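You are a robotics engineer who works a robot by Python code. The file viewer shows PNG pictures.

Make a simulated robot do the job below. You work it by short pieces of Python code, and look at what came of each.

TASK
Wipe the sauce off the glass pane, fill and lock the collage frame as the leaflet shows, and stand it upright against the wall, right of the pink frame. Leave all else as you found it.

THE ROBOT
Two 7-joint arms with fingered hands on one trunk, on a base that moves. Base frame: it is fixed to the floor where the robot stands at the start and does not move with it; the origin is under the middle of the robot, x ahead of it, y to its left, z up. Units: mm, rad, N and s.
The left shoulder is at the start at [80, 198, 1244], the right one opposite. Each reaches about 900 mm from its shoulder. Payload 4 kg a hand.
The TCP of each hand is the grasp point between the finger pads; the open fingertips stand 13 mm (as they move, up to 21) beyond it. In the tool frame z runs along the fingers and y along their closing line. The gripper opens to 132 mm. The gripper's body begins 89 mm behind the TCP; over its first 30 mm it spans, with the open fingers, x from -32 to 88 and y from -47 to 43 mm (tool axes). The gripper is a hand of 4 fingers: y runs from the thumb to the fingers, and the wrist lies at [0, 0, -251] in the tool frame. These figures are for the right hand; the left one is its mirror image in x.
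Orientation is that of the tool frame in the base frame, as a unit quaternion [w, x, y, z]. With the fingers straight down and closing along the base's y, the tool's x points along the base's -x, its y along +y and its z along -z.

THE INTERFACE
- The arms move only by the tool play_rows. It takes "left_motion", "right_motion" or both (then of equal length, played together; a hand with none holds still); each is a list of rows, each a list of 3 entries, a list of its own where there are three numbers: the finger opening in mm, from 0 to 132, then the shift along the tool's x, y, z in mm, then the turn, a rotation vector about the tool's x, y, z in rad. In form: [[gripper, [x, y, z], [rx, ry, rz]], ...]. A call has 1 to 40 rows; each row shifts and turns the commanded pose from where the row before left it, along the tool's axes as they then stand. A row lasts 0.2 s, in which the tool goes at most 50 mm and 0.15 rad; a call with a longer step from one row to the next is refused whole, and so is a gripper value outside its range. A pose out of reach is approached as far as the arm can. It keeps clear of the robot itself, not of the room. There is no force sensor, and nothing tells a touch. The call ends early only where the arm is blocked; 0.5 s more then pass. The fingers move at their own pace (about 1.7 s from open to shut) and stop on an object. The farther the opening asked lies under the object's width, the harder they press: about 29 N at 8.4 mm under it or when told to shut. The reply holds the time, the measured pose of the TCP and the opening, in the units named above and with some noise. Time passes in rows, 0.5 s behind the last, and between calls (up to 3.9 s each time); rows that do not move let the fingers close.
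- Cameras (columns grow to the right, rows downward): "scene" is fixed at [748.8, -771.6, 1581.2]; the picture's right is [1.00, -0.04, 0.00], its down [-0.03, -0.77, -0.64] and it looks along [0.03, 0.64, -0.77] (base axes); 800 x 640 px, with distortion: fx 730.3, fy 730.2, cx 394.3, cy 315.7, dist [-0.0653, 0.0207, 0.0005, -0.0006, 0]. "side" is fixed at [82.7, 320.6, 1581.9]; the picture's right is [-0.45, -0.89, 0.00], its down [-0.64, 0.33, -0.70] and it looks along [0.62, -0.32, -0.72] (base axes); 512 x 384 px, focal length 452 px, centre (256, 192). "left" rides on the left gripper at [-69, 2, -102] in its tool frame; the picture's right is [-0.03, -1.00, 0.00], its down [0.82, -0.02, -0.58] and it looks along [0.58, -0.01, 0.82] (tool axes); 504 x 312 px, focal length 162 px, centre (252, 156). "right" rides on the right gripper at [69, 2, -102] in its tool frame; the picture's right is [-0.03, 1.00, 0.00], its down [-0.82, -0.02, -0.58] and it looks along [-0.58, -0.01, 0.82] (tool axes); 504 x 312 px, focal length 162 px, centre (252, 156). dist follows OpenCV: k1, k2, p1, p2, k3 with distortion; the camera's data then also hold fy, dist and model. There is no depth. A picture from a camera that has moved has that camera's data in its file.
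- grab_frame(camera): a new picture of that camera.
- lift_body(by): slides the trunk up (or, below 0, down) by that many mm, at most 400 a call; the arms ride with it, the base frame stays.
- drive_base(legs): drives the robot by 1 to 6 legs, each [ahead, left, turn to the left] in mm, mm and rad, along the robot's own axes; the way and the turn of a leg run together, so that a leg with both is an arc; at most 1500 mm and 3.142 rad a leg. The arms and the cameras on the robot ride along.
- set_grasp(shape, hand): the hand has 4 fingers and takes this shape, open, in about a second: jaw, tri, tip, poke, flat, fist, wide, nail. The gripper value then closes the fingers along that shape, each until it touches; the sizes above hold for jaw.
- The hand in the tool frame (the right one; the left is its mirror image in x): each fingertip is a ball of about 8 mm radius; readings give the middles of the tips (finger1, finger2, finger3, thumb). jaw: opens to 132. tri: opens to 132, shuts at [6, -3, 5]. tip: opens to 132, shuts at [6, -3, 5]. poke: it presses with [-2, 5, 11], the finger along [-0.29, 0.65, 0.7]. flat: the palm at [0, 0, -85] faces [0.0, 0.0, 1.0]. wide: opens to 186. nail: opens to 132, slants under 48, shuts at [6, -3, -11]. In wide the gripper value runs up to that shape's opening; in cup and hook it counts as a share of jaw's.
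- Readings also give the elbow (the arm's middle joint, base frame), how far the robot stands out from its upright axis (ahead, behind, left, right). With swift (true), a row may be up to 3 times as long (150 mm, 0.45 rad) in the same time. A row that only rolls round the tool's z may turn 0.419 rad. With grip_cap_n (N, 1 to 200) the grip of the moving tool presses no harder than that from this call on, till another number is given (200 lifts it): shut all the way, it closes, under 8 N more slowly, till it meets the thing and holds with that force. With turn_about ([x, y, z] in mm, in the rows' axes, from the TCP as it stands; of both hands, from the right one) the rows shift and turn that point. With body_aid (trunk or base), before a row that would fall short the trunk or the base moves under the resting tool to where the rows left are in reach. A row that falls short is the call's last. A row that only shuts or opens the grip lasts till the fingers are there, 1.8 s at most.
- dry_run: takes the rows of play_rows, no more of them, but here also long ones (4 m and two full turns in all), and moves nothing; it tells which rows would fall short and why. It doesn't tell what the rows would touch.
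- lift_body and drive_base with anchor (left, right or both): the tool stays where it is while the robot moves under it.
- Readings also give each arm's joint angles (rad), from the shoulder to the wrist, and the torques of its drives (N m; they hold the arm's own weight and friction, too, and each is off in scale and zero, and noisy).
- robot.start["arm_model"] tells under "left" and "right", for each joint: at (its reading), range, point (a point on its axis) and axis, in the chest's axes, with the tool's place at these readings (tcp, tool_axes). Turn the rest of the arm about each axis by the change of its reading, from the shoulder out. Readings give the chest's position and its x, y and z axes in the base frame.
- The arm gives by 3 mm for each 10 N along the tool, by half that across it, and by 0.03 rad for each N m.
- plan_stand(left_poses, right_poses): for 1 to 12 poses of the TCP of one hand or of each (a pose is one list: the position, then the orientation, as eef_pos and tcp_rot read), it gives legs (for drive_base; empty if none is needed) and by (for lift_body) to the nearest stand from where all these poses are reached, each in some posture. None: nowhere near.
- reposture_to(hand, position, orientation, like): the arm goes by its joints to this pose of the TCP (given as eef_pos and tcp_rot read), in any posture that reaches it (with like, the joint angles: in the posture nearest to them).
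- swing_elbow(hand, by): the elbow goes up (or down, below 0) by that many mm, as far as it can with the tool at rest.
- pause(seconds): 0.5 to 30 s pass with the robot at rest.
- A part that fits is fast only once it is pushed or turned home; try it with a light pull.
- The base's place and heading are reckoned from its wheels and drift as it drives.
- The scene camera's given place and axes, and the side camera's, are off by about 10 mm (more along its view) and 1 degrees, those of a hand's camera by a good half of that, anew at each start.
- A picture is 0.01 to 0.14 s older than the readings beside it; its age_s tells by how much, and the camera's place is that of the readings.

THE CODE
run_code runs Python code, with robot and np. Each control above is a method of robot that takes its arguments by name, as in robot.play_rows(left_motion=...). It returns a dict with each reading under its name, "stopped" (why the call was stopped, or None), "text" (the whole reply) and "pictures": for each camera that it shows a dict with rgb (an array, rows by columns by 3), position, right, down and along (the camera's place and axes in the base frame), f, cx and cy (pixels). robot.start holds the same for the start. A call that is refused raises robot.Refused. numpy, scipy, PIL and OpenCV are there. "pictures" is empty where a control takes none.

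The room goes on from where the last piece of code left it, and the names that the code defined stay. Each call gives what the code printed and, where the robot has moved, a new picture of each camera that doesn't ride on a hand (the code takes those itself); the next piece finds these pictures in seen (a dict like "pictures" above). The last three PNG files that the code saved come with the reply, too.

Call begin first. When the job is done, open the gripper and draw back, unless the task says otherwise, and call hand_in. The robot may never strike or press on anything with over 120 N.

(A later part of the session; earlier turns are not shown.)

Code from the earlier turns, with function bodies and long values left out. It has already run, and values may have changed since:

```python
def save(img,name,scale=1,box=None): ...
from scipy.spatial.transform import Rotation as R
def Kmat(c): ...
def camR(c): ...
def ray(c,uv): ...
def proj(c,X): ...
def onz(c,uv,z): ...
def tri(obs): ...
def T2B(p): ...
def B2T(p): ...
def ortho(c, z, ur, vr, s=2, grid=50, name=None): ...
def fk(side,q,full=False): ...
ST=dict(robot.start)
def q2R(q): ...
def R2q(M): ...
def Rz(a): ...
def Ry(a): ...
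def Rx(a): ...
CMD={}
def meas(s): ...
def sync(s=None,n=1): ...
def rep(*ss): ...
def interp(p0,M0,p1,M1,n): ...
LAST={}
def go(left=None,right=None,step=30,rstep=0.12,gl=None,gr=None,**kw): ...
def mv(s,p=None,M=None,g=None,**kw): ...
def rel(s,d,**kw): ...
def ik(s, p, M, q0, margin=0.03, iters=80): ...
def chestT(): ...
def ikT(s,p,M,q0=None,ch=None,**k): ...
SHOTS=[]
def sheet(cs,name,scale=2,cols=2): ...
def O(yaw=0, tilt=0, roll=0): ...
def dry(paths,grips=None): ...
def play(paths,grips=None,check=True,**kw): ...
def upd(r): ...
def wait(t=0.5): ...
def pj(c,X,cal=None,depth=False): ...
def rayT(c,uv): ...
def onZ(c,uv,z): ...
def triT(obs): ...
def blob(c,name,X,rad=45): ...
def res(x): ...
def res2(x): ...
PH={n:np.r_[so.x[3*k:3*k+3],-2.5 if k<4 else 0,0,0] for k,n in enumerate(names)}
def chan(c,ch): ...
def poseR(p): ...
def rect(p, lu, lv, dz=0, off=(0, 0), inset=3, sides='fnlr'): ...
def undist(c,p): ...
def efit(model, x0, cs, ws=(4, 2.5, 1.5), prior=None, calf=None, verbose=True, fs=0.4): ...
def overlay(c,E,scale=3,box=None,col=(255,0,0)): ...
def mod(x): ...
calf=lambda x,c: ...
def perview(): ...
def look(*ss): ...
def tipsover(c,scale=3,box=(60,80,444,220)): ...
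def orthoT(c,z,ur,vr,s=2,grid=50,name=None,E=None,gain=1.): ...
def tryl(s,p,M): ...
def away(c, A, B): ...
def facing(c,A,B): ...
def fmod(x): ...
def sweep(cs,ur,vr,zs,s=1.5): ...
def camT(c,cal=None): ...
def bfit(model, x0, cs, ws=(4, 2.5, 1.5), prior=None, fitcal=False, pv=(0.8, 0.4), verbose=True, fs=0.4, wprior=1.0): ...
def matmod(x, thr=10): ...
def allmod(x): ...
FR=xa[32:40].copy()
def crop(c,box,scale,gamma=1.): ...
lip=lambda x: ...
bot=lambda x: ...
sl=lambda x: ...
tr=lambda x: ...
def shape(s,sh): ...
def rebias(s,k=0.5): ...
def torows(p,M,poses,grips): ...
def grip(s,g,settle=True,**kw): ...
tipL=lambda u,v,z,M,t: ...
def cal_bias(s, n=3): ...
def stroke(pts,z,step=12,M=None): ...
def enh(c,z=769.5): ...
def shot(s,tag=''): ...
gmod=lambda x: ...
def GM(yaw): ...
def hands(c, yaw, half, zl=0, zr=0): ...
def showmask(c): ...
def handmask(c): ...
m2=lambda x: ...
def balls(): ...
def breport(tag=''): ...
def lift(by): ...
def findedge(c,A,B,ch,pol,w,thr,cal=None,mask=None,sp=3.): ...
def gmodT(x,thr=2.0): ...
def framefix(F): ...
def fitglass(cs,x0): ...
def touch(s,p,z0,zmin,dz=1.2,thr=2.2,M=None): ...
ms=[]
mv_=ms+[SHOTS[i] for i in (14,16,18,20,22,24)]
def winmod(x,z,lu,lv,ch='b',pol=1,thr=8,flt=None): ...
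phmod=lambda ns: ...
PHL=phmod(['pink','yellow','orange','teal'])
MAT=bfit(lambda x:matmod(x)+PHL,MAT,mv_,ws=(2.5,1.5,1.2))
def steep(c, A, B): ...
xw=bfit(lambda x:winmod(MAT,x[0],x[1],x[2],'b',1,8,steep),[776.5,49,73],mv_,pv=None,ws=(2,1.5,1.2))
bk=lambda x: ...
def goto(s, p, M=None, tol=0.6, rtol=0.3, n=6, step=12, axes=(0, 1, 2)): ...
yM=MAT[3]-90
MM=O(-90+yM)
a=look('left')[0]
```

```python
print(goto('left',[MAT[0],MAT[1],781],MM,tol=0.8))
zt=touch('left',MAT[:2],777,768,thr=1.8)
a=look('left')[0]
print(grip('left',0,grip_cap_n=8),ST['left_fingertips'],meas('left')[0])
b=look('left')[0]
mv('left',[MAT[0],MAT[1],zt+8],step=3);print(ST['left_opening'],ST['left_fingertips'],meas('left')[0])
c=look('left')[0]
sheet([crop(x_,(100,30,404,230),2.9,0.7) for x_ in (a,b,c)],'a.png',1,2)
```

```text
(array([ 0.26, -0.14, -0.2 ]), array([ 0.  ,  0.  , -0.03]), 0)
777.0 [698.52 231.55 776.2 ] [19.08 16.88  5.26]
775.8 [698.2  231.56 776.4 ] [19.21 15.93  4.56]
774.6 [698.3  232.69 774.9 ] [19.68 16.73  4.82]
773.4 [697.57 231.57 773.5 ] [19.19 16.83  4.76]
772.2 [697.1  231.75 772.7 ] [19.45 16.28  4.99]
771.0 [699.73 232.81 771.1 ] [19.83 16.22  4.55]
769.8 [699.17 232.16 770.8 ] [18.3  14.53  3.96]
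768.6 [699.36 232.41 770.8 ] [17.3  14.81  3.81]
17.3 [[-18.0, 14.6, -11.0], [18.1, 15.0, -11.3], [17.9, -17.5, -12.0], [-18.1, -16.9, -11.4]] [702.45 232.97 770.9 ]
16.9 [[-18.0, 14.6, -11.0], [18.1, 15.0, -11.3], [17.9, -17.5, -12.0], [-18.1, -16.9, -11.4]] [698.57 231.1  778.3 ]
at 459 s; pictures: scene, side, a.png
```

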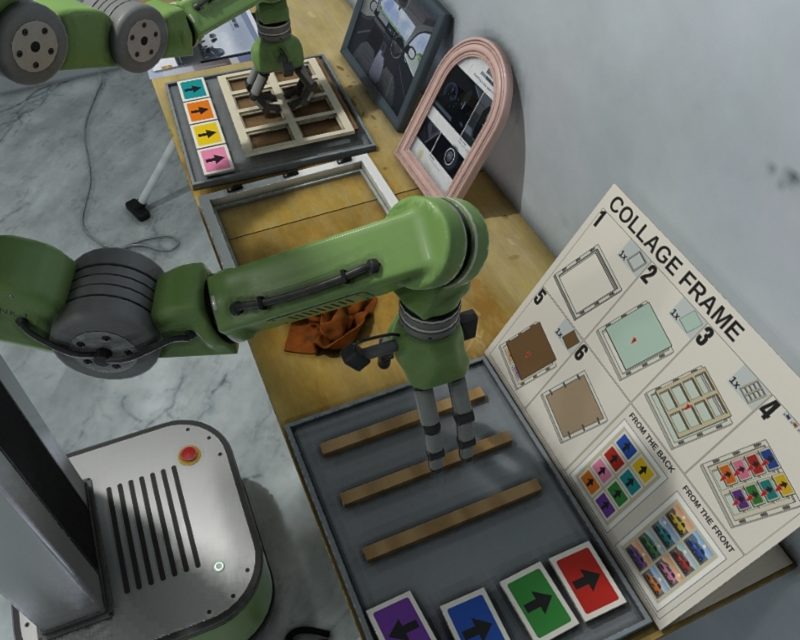

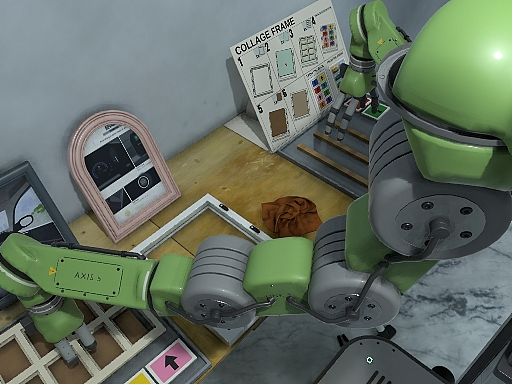

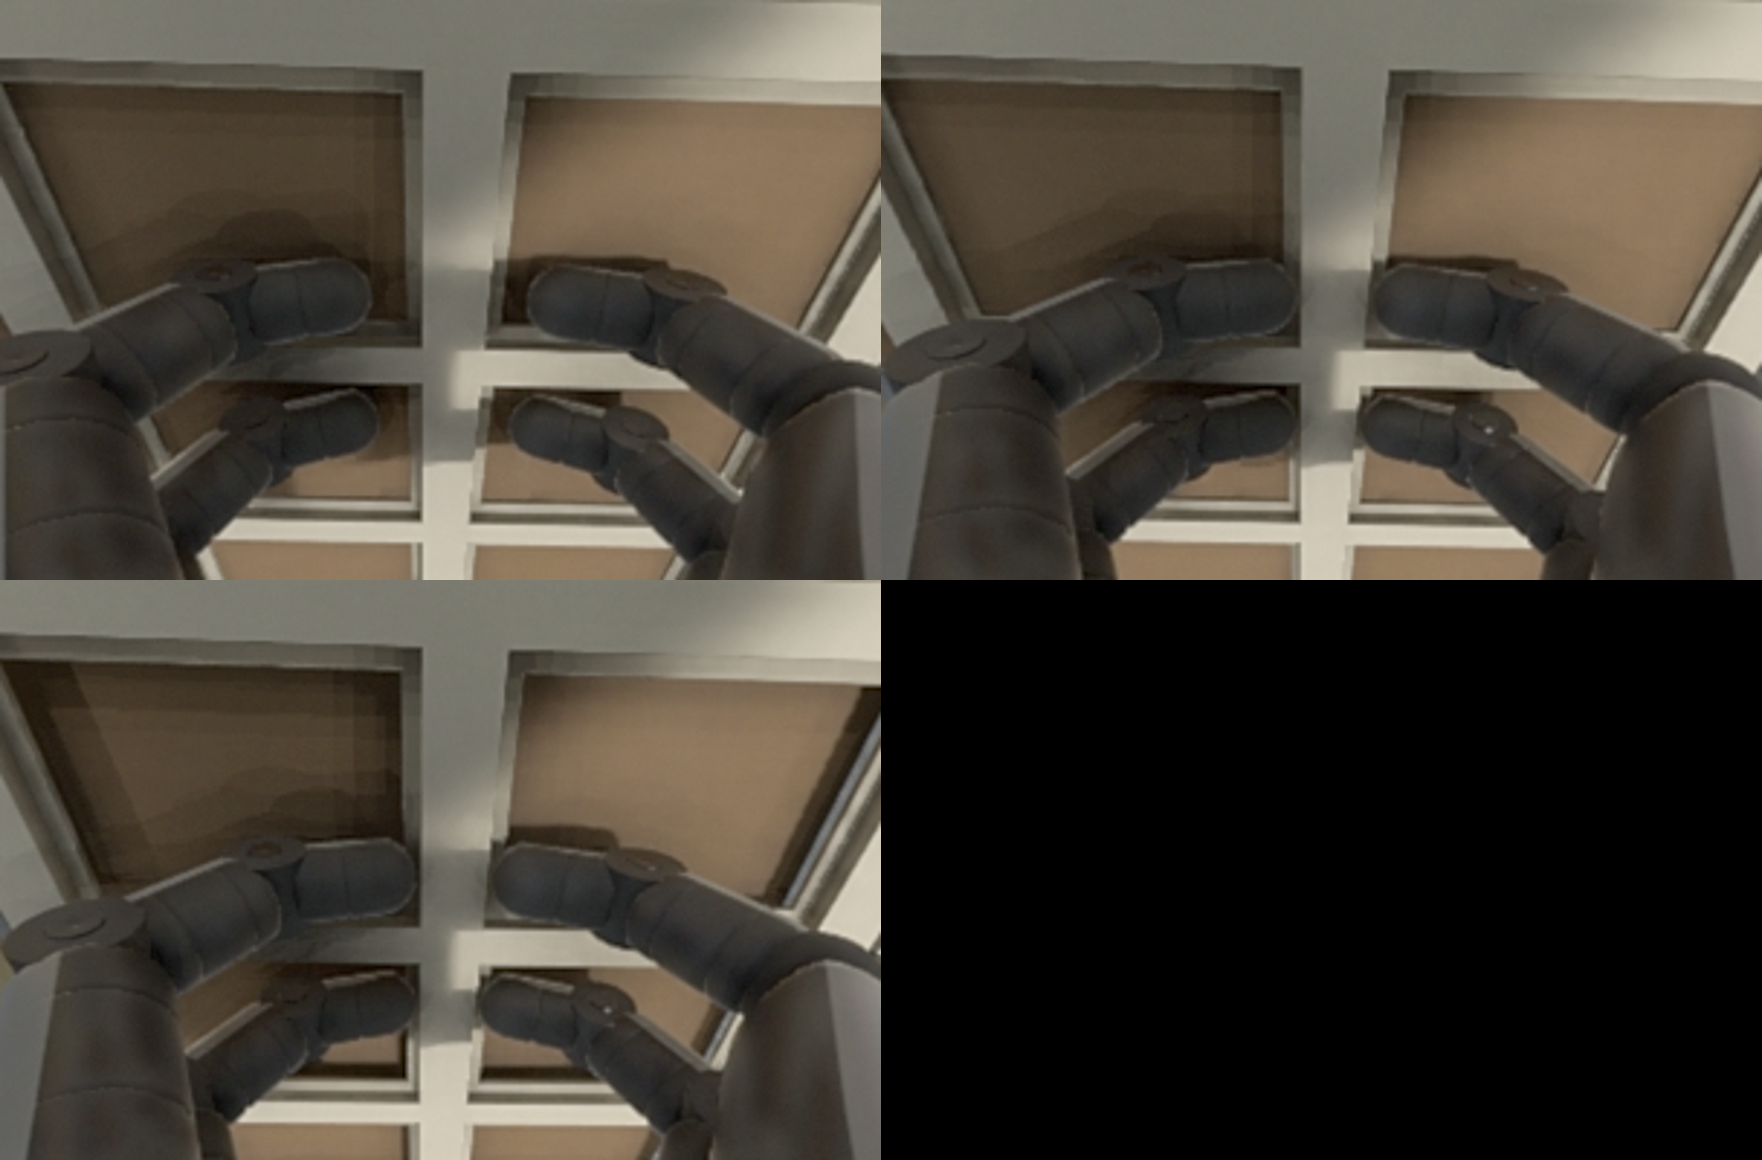

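```python
mv('left',[MAT[0],MAT[1],812],step=6)
mv('left',[650,60,812],step=15)
MM=O(-180+FR[3])
mv('left',[FR[0],FR[1],812],MM,step=12,rstep=0.08)
mv('left',[FR[0],FR[1],784],step=6)
a=look('left')[0];print(ST['left_opening'],ST['left_fingertips']);rep('left')
def matmod6(x,thr=10):
    p=np.array(x[:6]);E=[(a,b,'g',0,thr) for a,b in rect(p,MAT[4],MAT[5])]
    for i in range(4):
        for j in range(2):
            E+=[(a,b,'g',1,thr) for a,b in rect(p,MAT[6],MAT[7],off=((i-1.5)*MAT[8],(j-.5)*MAT[9]))]
    return E
p,M=a['tool'];xm0=np.r_[p[:2],p[2]+11,FR[3],0,0]
sheet([overlay(a,matmod6(xm0)+fmod(FR),3.4)],'a.png',1,1)
```

```text
16.1 [[-17.4, 15.1, -10.4], [18.1, 15.3, -10.6], [18.4, -17.2, -11.1], [-17.9, -16.2, -11.7]]
left p [641.71 -86.18 786.  ] err [-1.53 -3.    2.  ] rerr [0.   0.   0.22] open 16.1 q [-0.11 -0.37  1.01  1.12  0.77 -2.18 -0.68]
at 470 s; pictures: scene, side, a.png
```

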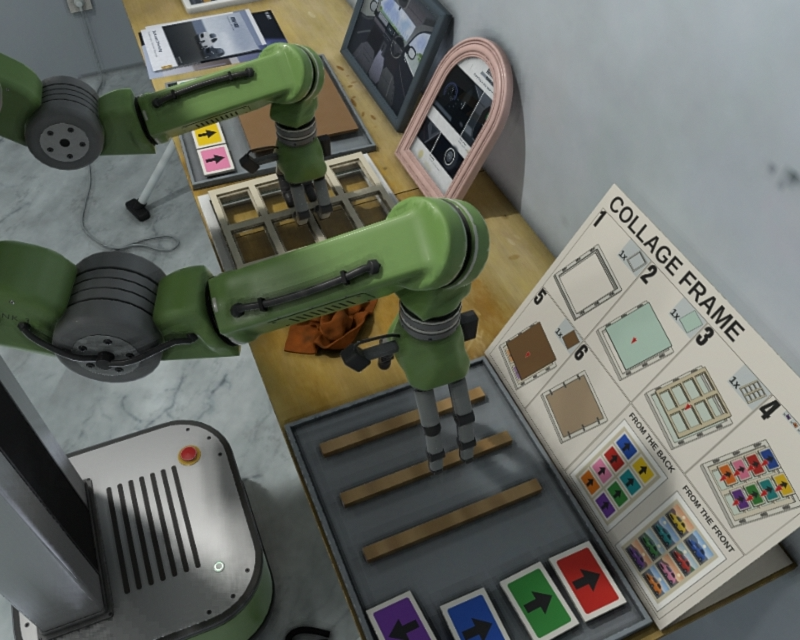

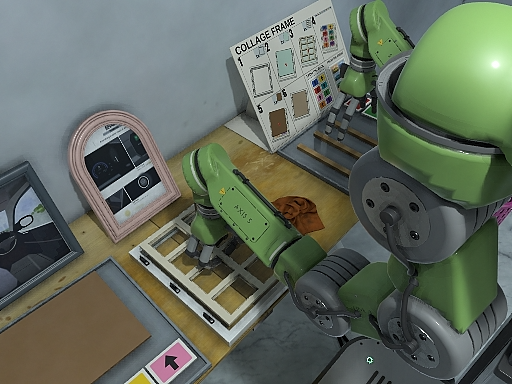

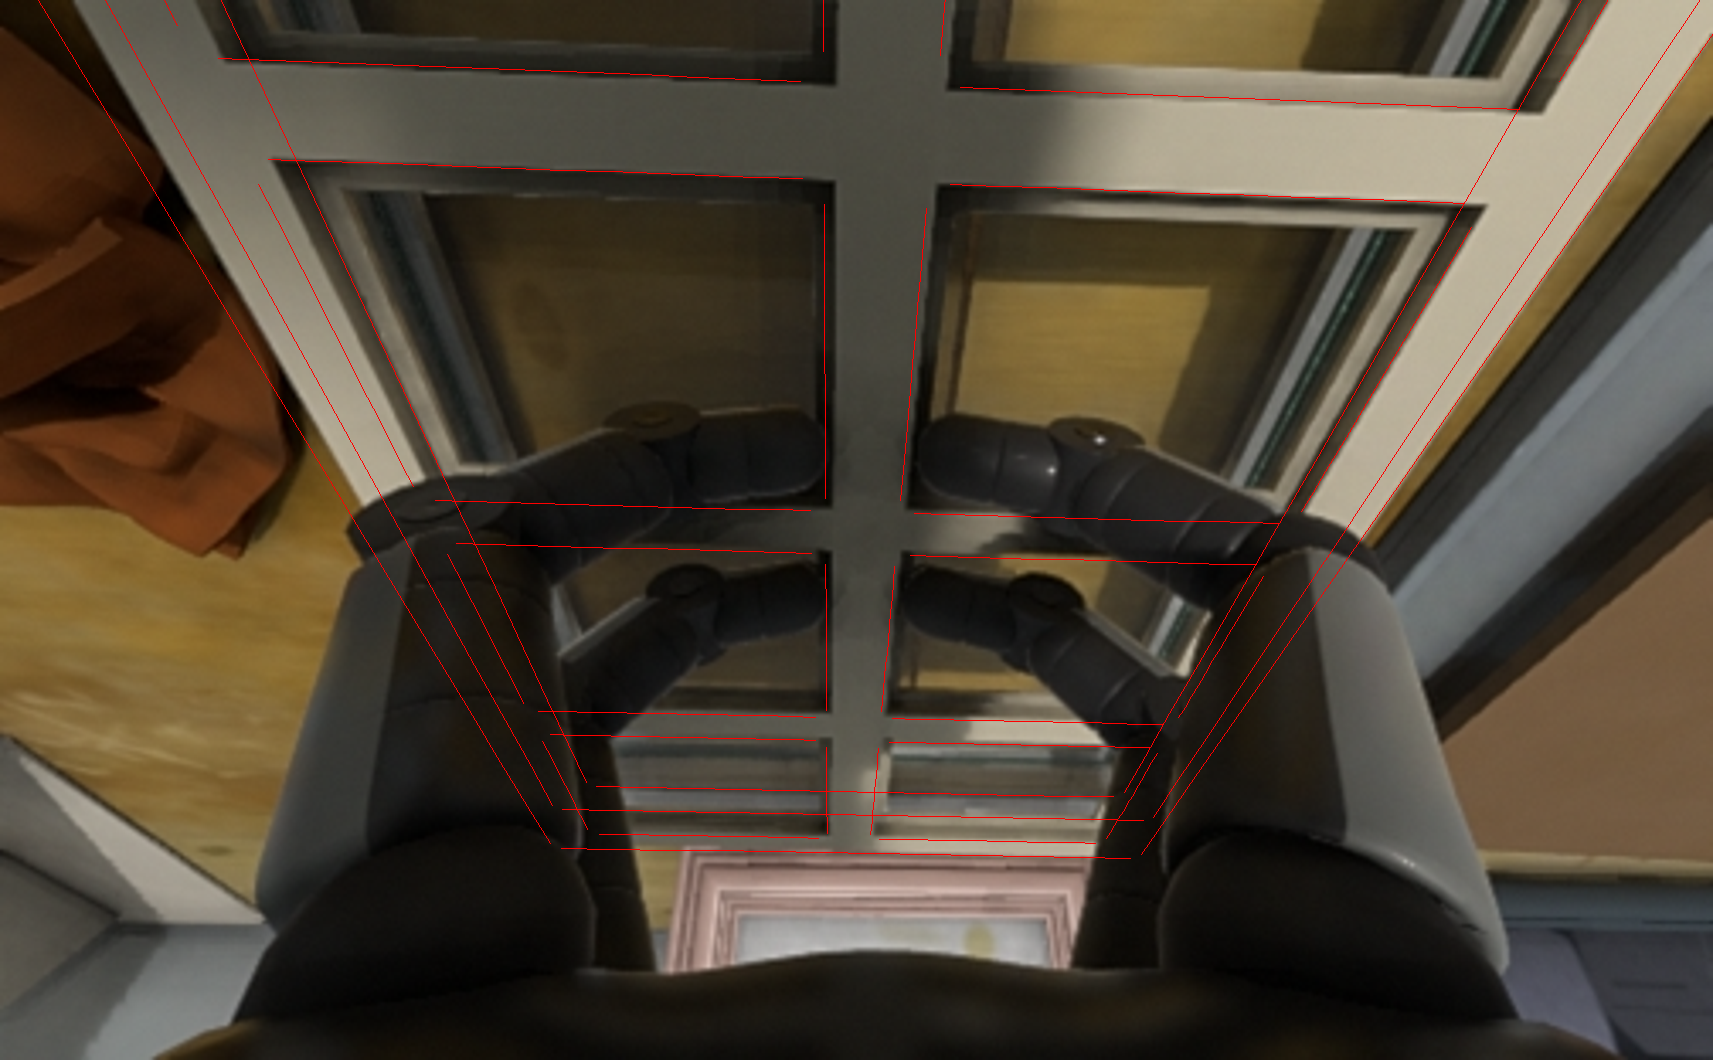

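```python
xm1=bfit(matmod6,xm0+[0,1.5,0,0,0,0],[a],ws=(5,3,1.5),pv=None);print(xm1)
p,M=a['tool'];MATH=(M.T@(xm1[:3]-p),M.T@poseR(xm1));print(MATH[0])
def handfor(H,p,Mo): # hand pose that puts the held thing (H in tool frame) at p,Mo
    M=Mo@H[1].T;return np.array(p)-M@H[0],M
mv('right',[620,-400,870],O(-90));mv('right',[620,-290,850],O(-90,10))
pt,Mt=handfor(MATH,[FR[0],FR[1],785],Rz(FR[3]));print(pt)
print(goto('left',pt,Mt))
a,b=look()
def fm2(x): return matmod6(x[:6])+[(p,q,'b',-1,15) for p,q in rect([x[6],x[7],FR[2],x[8]],FR[4],FR[5],sides='fnr')]
p,M=a['tool'];x0=np.r_[p+M@MATH[0],FR[3],0,0,FR[0],FR[1],FR[3]]
x=bfit(fm2,x0,[a,b],ws=(3,2,1.2));print(x,LAST['sd'],a['dv'],b['dv']);perview()
sheet([overlay(b,fm2(x),3.4,(0,0,504,200))],'a.png',1,1)
```

```text
w 5 n 609 med 0.14
w 3 n 603 med 0.12
w 1.5 n 594 med 0.12
[641.9  -84.72 795.59   0.5   -0.3    0.34]
[ 0.21 -1.46 -9.59]
[643.01 -84.71 775.42]
(array([0.08, 0.25, 0.78]), array([0.06, 0.1 , 0.05]), 5)
w 3 n 580 med 0.14
w 2 n 871 med 0.18
w 1.2 n 858 med 0.18
[644.84 -83.15 787.54   0.36   0.8   -1.71 650.23 -83.78   0.83] [0.86 0.74 0.74 0.21 0.2  0.2  2.72 0.9  0.21] [ 0.08 -0.05  0.07 -0.02 -0.15 -0.18] [ 0.    0.06  0.05  0.03 -0.05  0.06]
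{115: (658, 0.19), 116: (200, 0.14)}
at 481 s; pictures: scene, side, a.png
```

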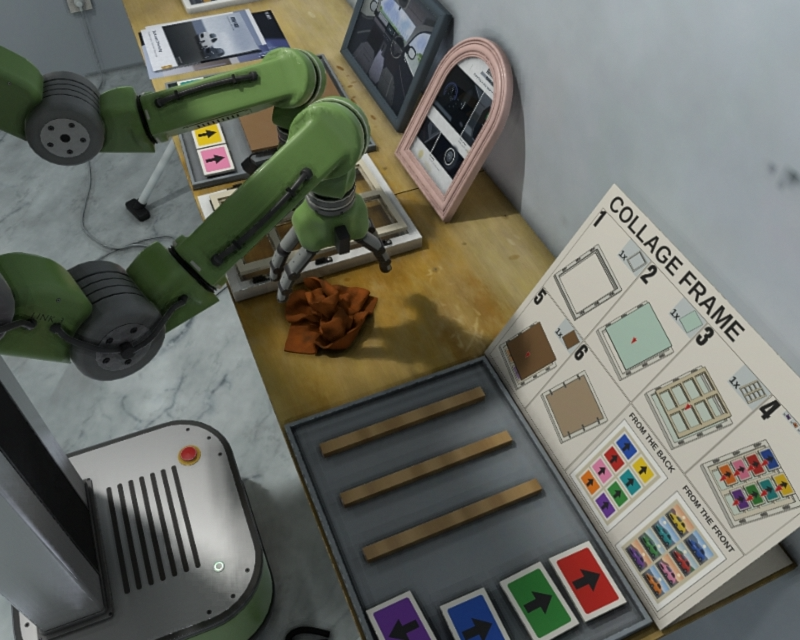

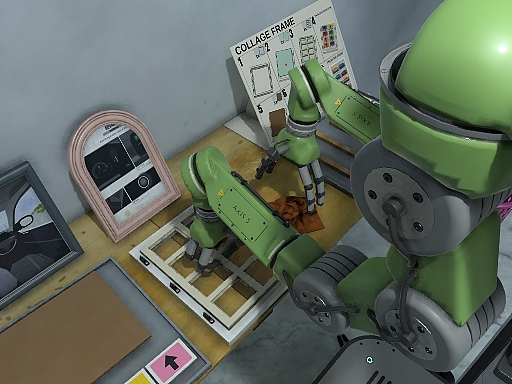

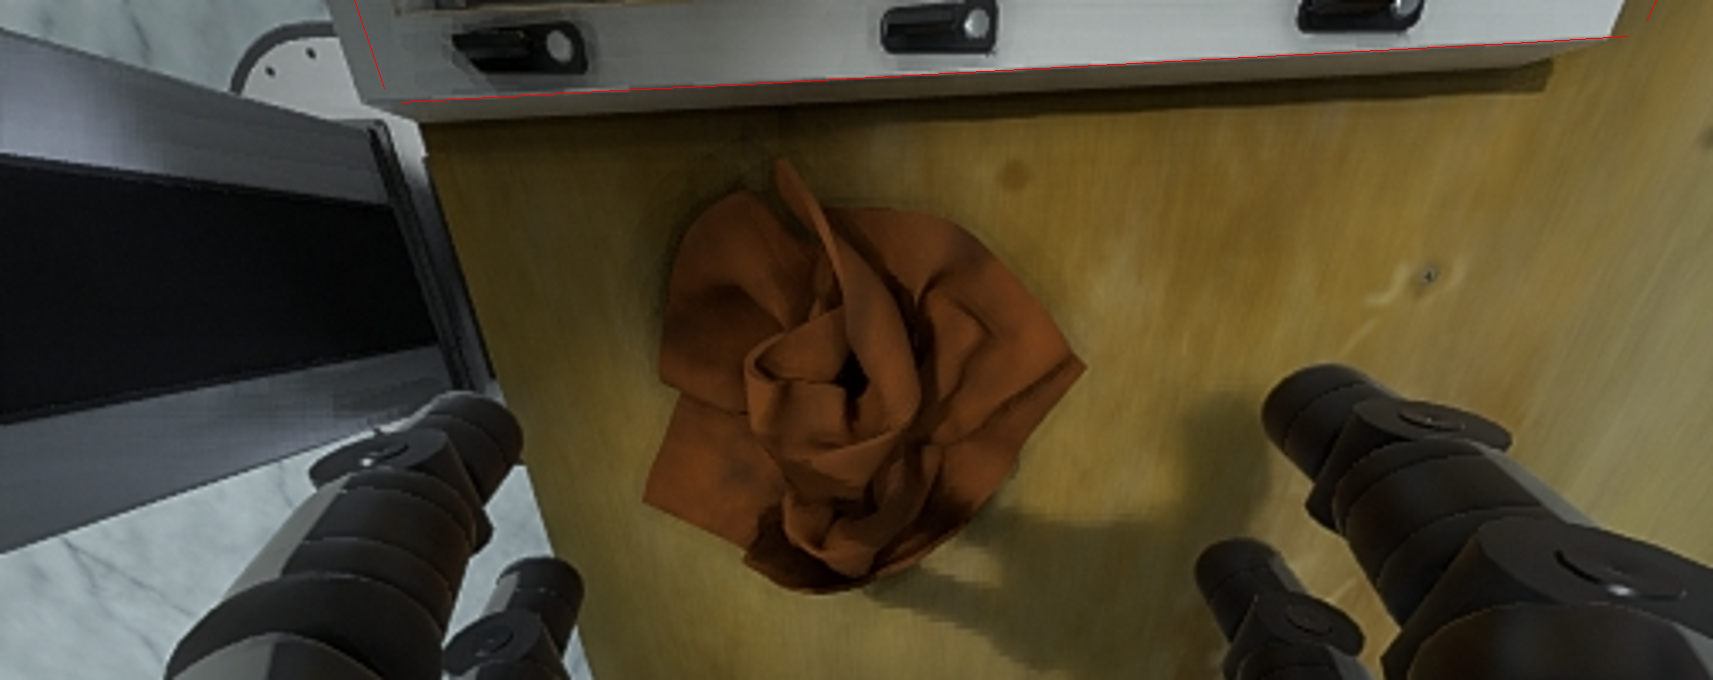

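```python
mv('right',[630,-235,840],O(-90,28))
a,b=look()
x=bfit(fm2,np.r_[x[:6],FR[0],FR[1],FR[3]],[a,b],ws=(4,2,1.2));print(x,LAST['sd'],a['dv'],b['dv']);perview();rep('left');print(ST['left_opening'])
sheet([overlay(b,fm2(x),3.4,(0,0,504,200)),overlay(a,fm2(x),3.4,(0,0,504,260))],'a.png',1,1)
```

```text
w 4 n 1415 med 0.24
w 2 n 1349 med 0.21
w 1.2 n 1234 med 0.19
[644.47 -83.41 786.82   0.28   0.22  -1.44 641.03 -83.22   0.55] [0.68 0.65 0.43 0.16 0.15 0.18 1.09 0.68 0.19] [ 0.15 -1.51  0.43  0.67  0.06 -0.22] [ 0.98  0.22 -1.12 -0.17  0.73 -0.01]
{117: (601, 0.2), 118: (633, 0.17)}
left p [643.09 -84.45 776.2 ] err [0.08 0.25 0.78] rerr [0.06 0.1  0.05] open 16.2 q [-0.1  -0.34  0.94  1.1   0.73 -2.12 -0.72]
16.2
at 482 s; pictures: scene, side, a.png
```

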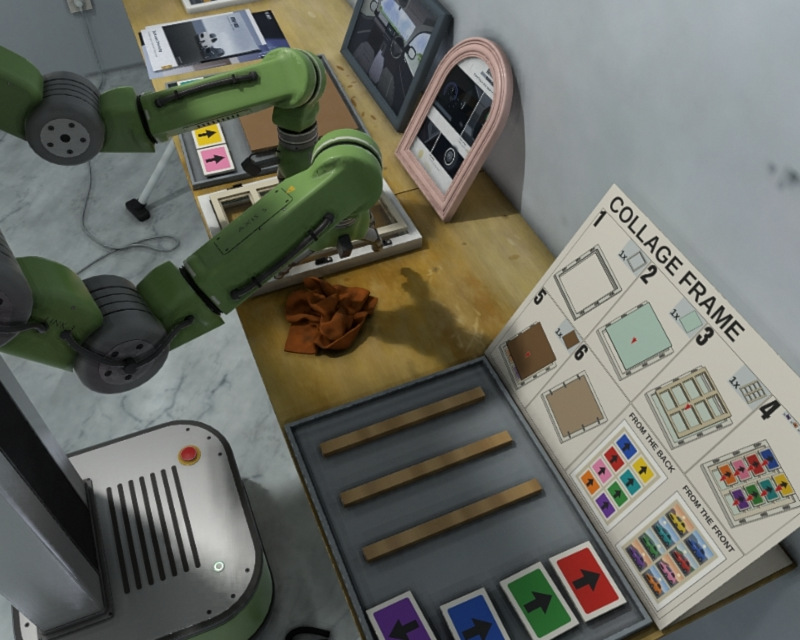

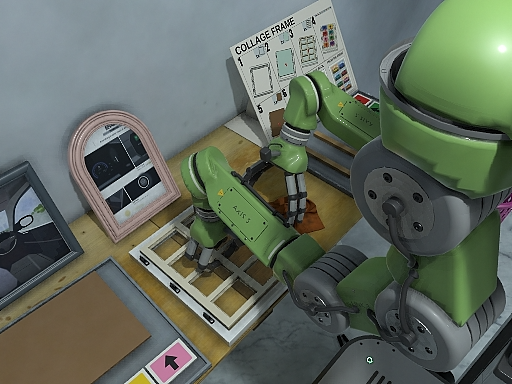

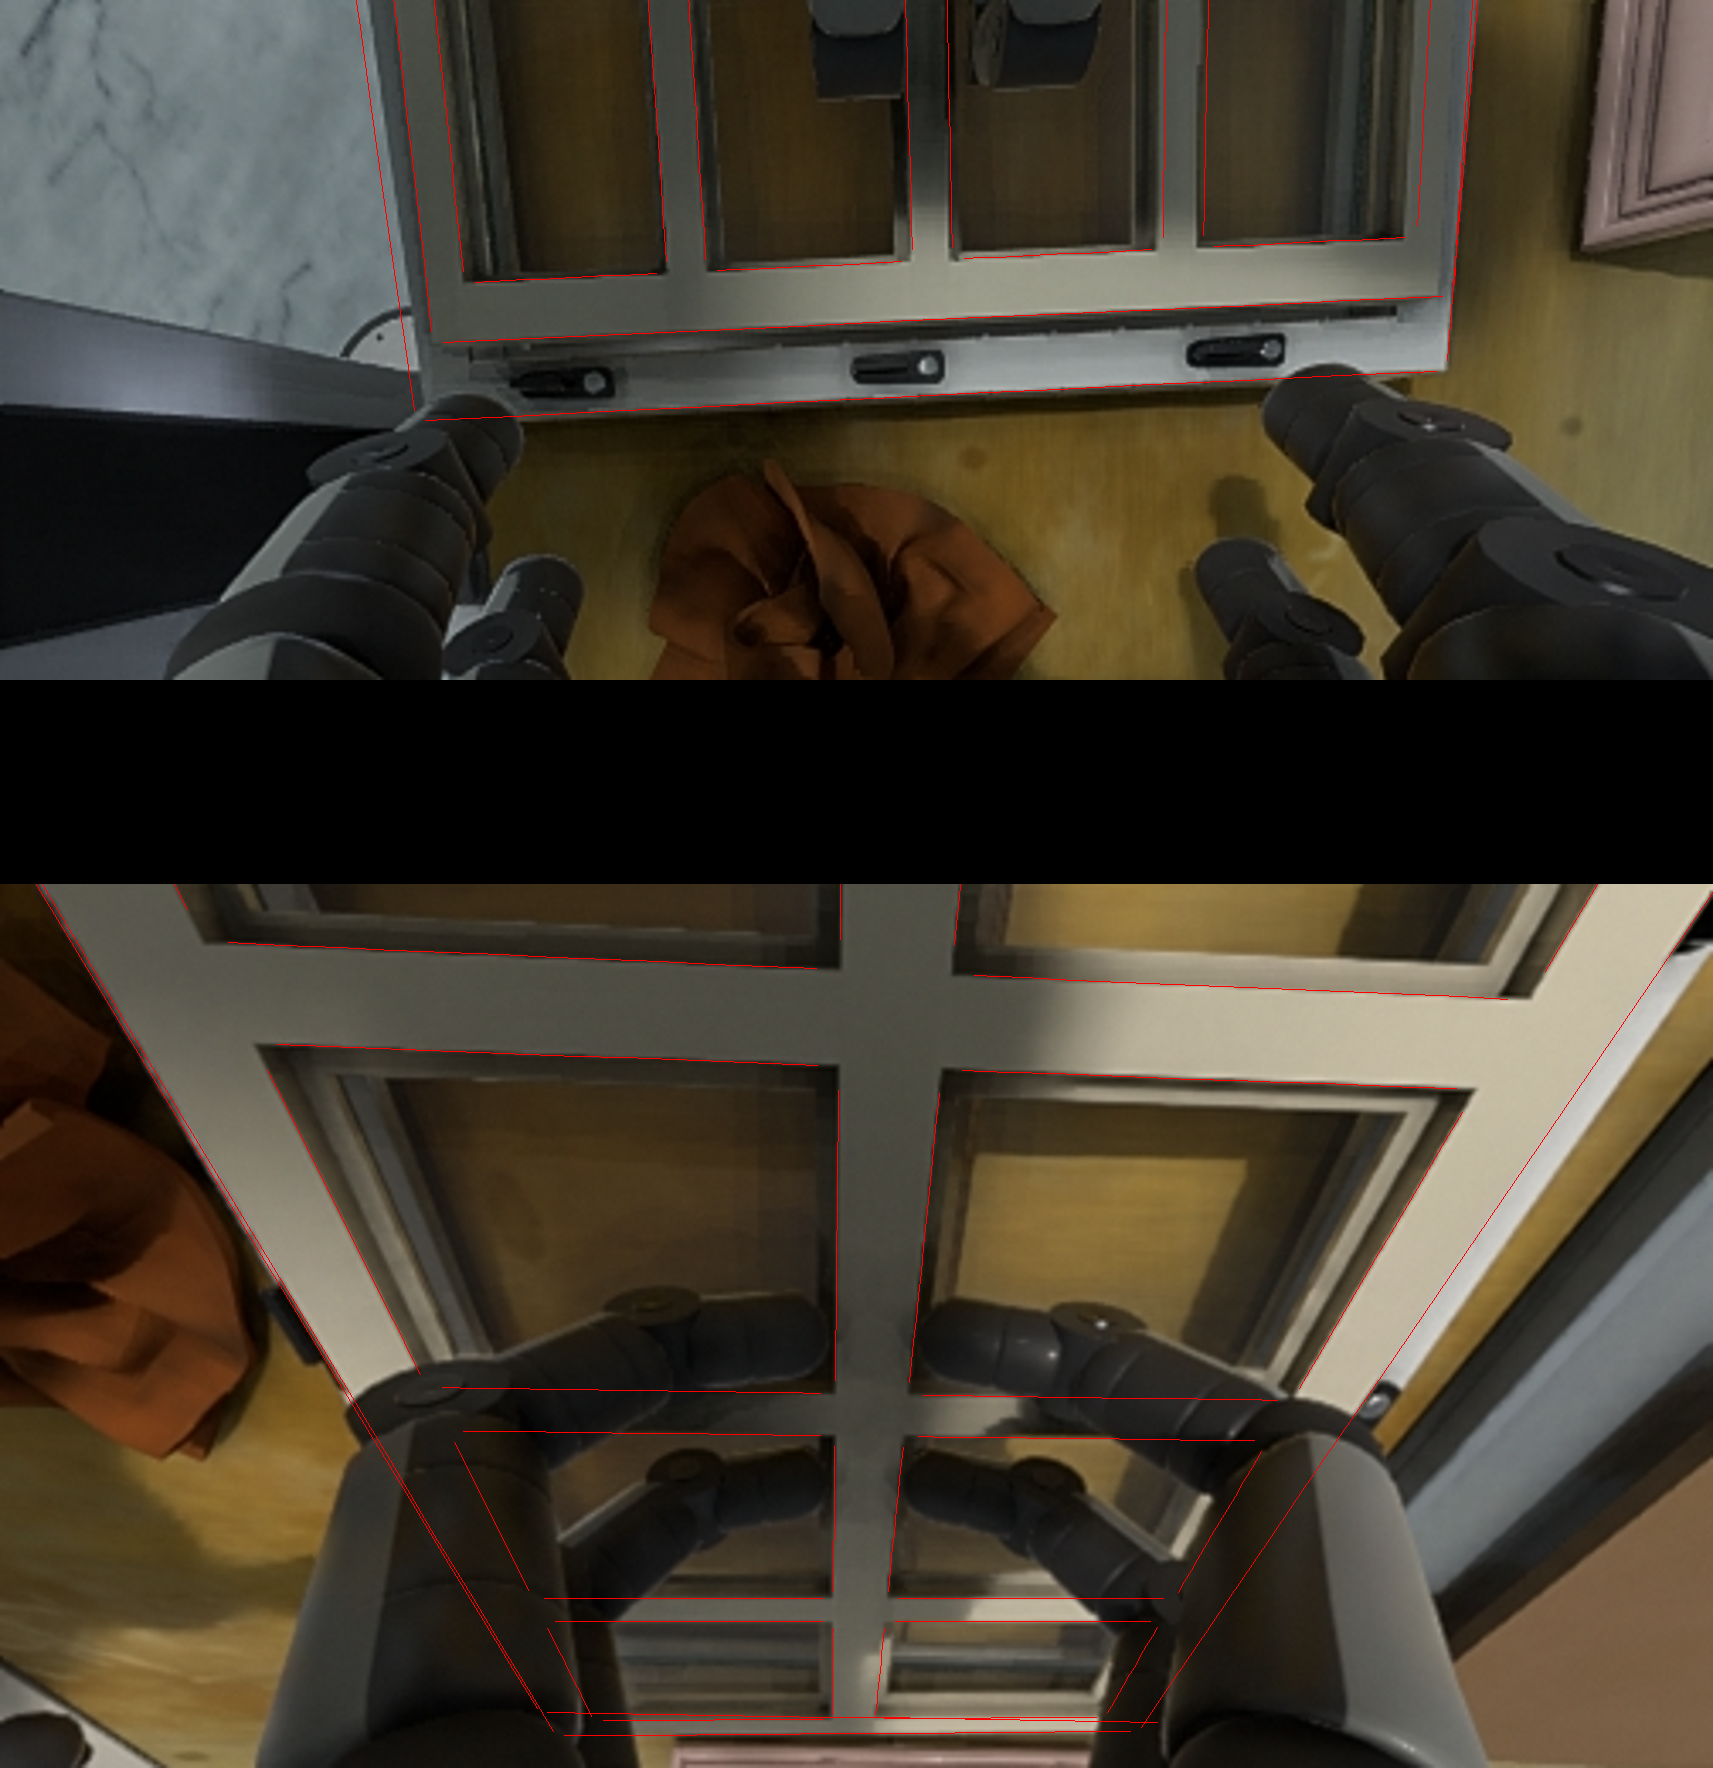

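```python
mv('left',pt-[0,0,11],step=1.5);rep('left')
a,b=look()
p,M=a['tool']
x=bfit(matmod6,np.r_[p+M@MATH[0],FR[3],0,0],[a],ws=(6,3,1.2),pv=None);print(x)
sheet([crop(b,(0,0,504,200),3.4,0.8),overlay(a,matmod6(x),3.4,(0,0,504,260))],'a.png',1,1)
```

```text
left p [641.76 -85.77 764.4 ] err [-1.26 -1.07 -0.02] rerr [-0.13 -0.33  0.05] open 16.1 q [-0.1  -0.33  0.91  1.1   0.7  -2.07 -0.75]
w 6 n 571 med 0.3
w 3 n 613 med 0.27
w 1.2 n 551 med 0.22
[643.34 -84.54 776.29   0.49   0.41   0.37]
at 485 s; pictures: scene, side, a.png
```

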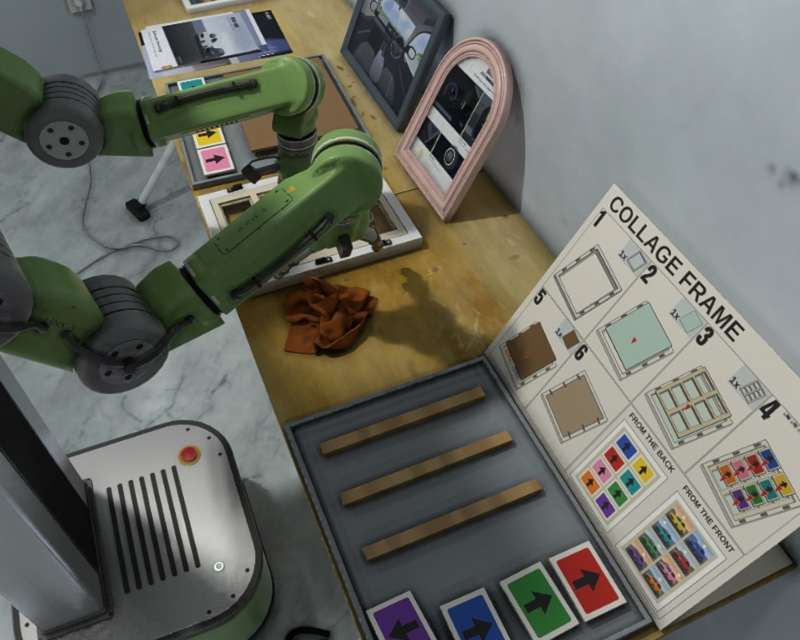

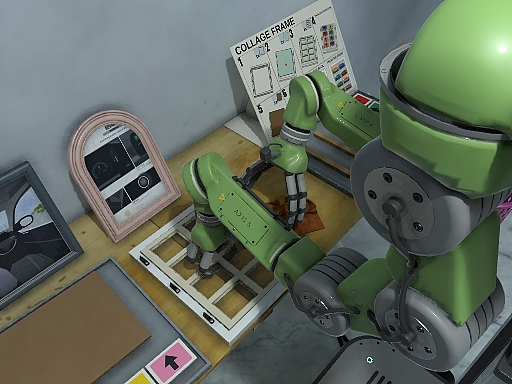

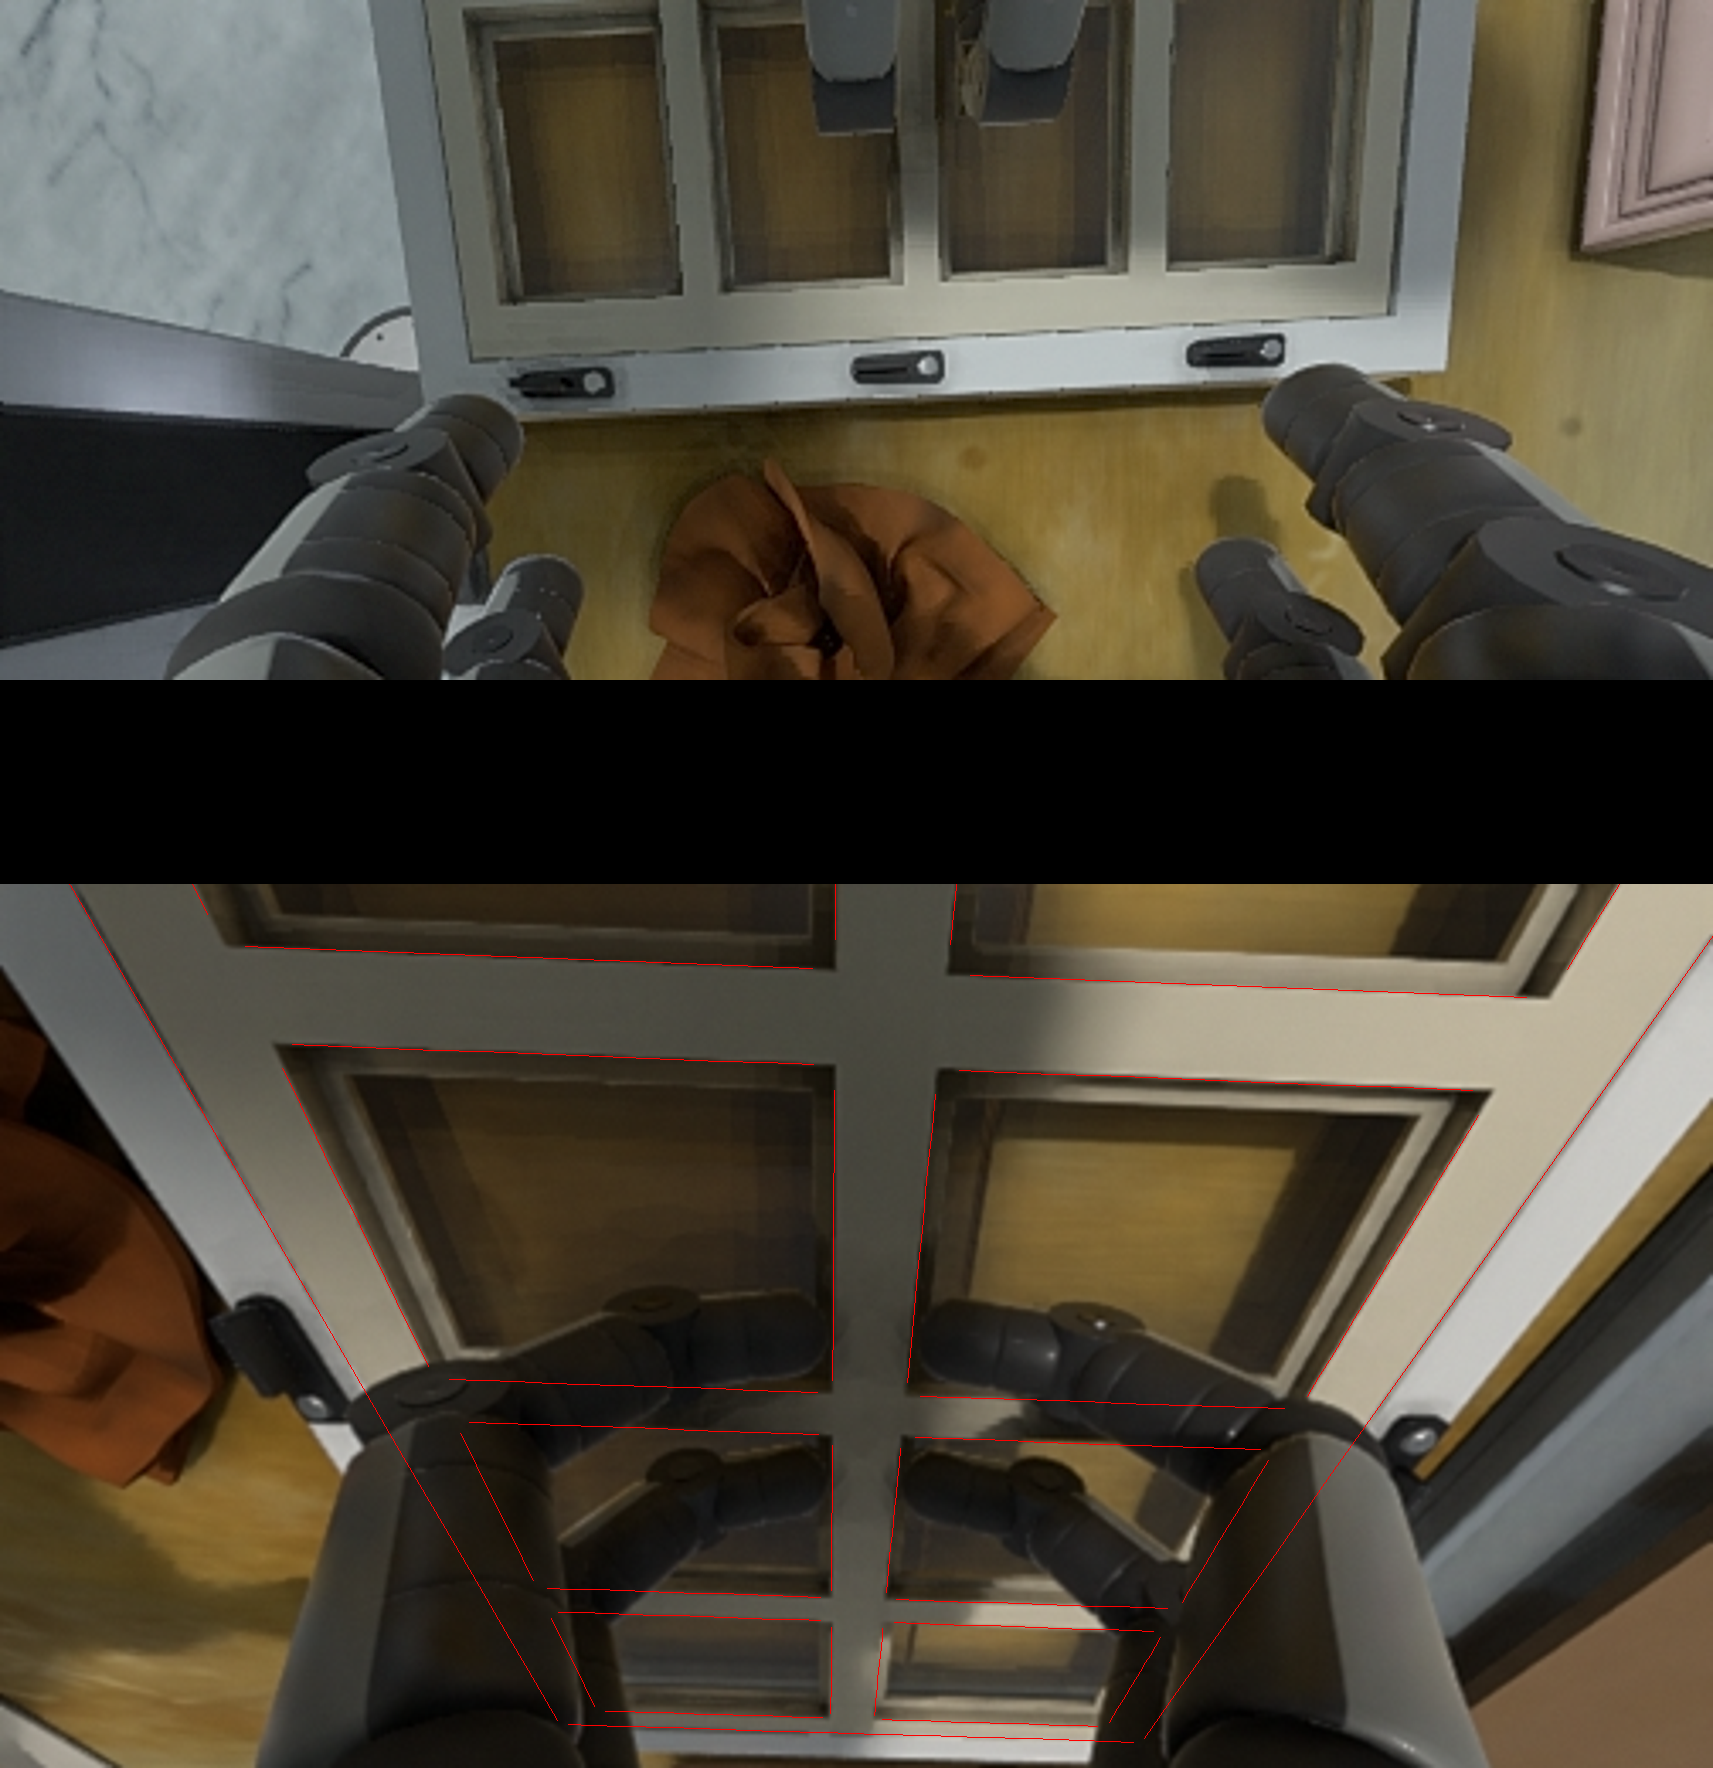

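```python
mv('left',[pt[0],pt[1],760],step=1.5)
zt=touch('left',pt[:2],758.5,752,thr=1.2)
grip('left',36)
mv('left',[pt[0],pt[1],800],step=5)
mv('right',[620,-330,860],O(-90,10))
shape('left','jaw')
mv('left',[640,-83,840],O(-180,-10));a=look('left')[0]
mv('left',[640,-70,840],O(-90,-15));b=look('left')[0]
def fm3(x): return matmod6(np.r_[x[:4],0,0])[4:]+fmod(np.r_[x[4:6],FR[2],x[6],FR[4:]])
x=bfit(fm3,[FR[0],FR[1],767.5,FR[3],FR[0],FR[1],FR[3]],[a,b],ws=(3,2,1.2));print(x,LAST['sd'])
sheet([overlay(c,fm3(x),3.4,(50,0,454,290)) for c in (a,b)],'a.png',1,1)
```

```text
758.5 [643.93 -85.08 758.9 ] [10.59 15.31  5.54]
757.3 [644.35 -84.81 757.7 ] [10.24 14.44  4.81]
756.1 [644.15 -85.06 757.6 ] [ 9.72 12.9   3.61]
w 3 n 1972 med 0.12
w 2 n 1989 med 0.12
w 1.2 n 1946 med 0.11
[643.63 -83.34 767.29   0.42 643.59 -82.57   0.48] [0.6  0.63 0.13 0.16 0.65 0.66 0.18]
at 502 s; pictures: scene, side, a.png
```

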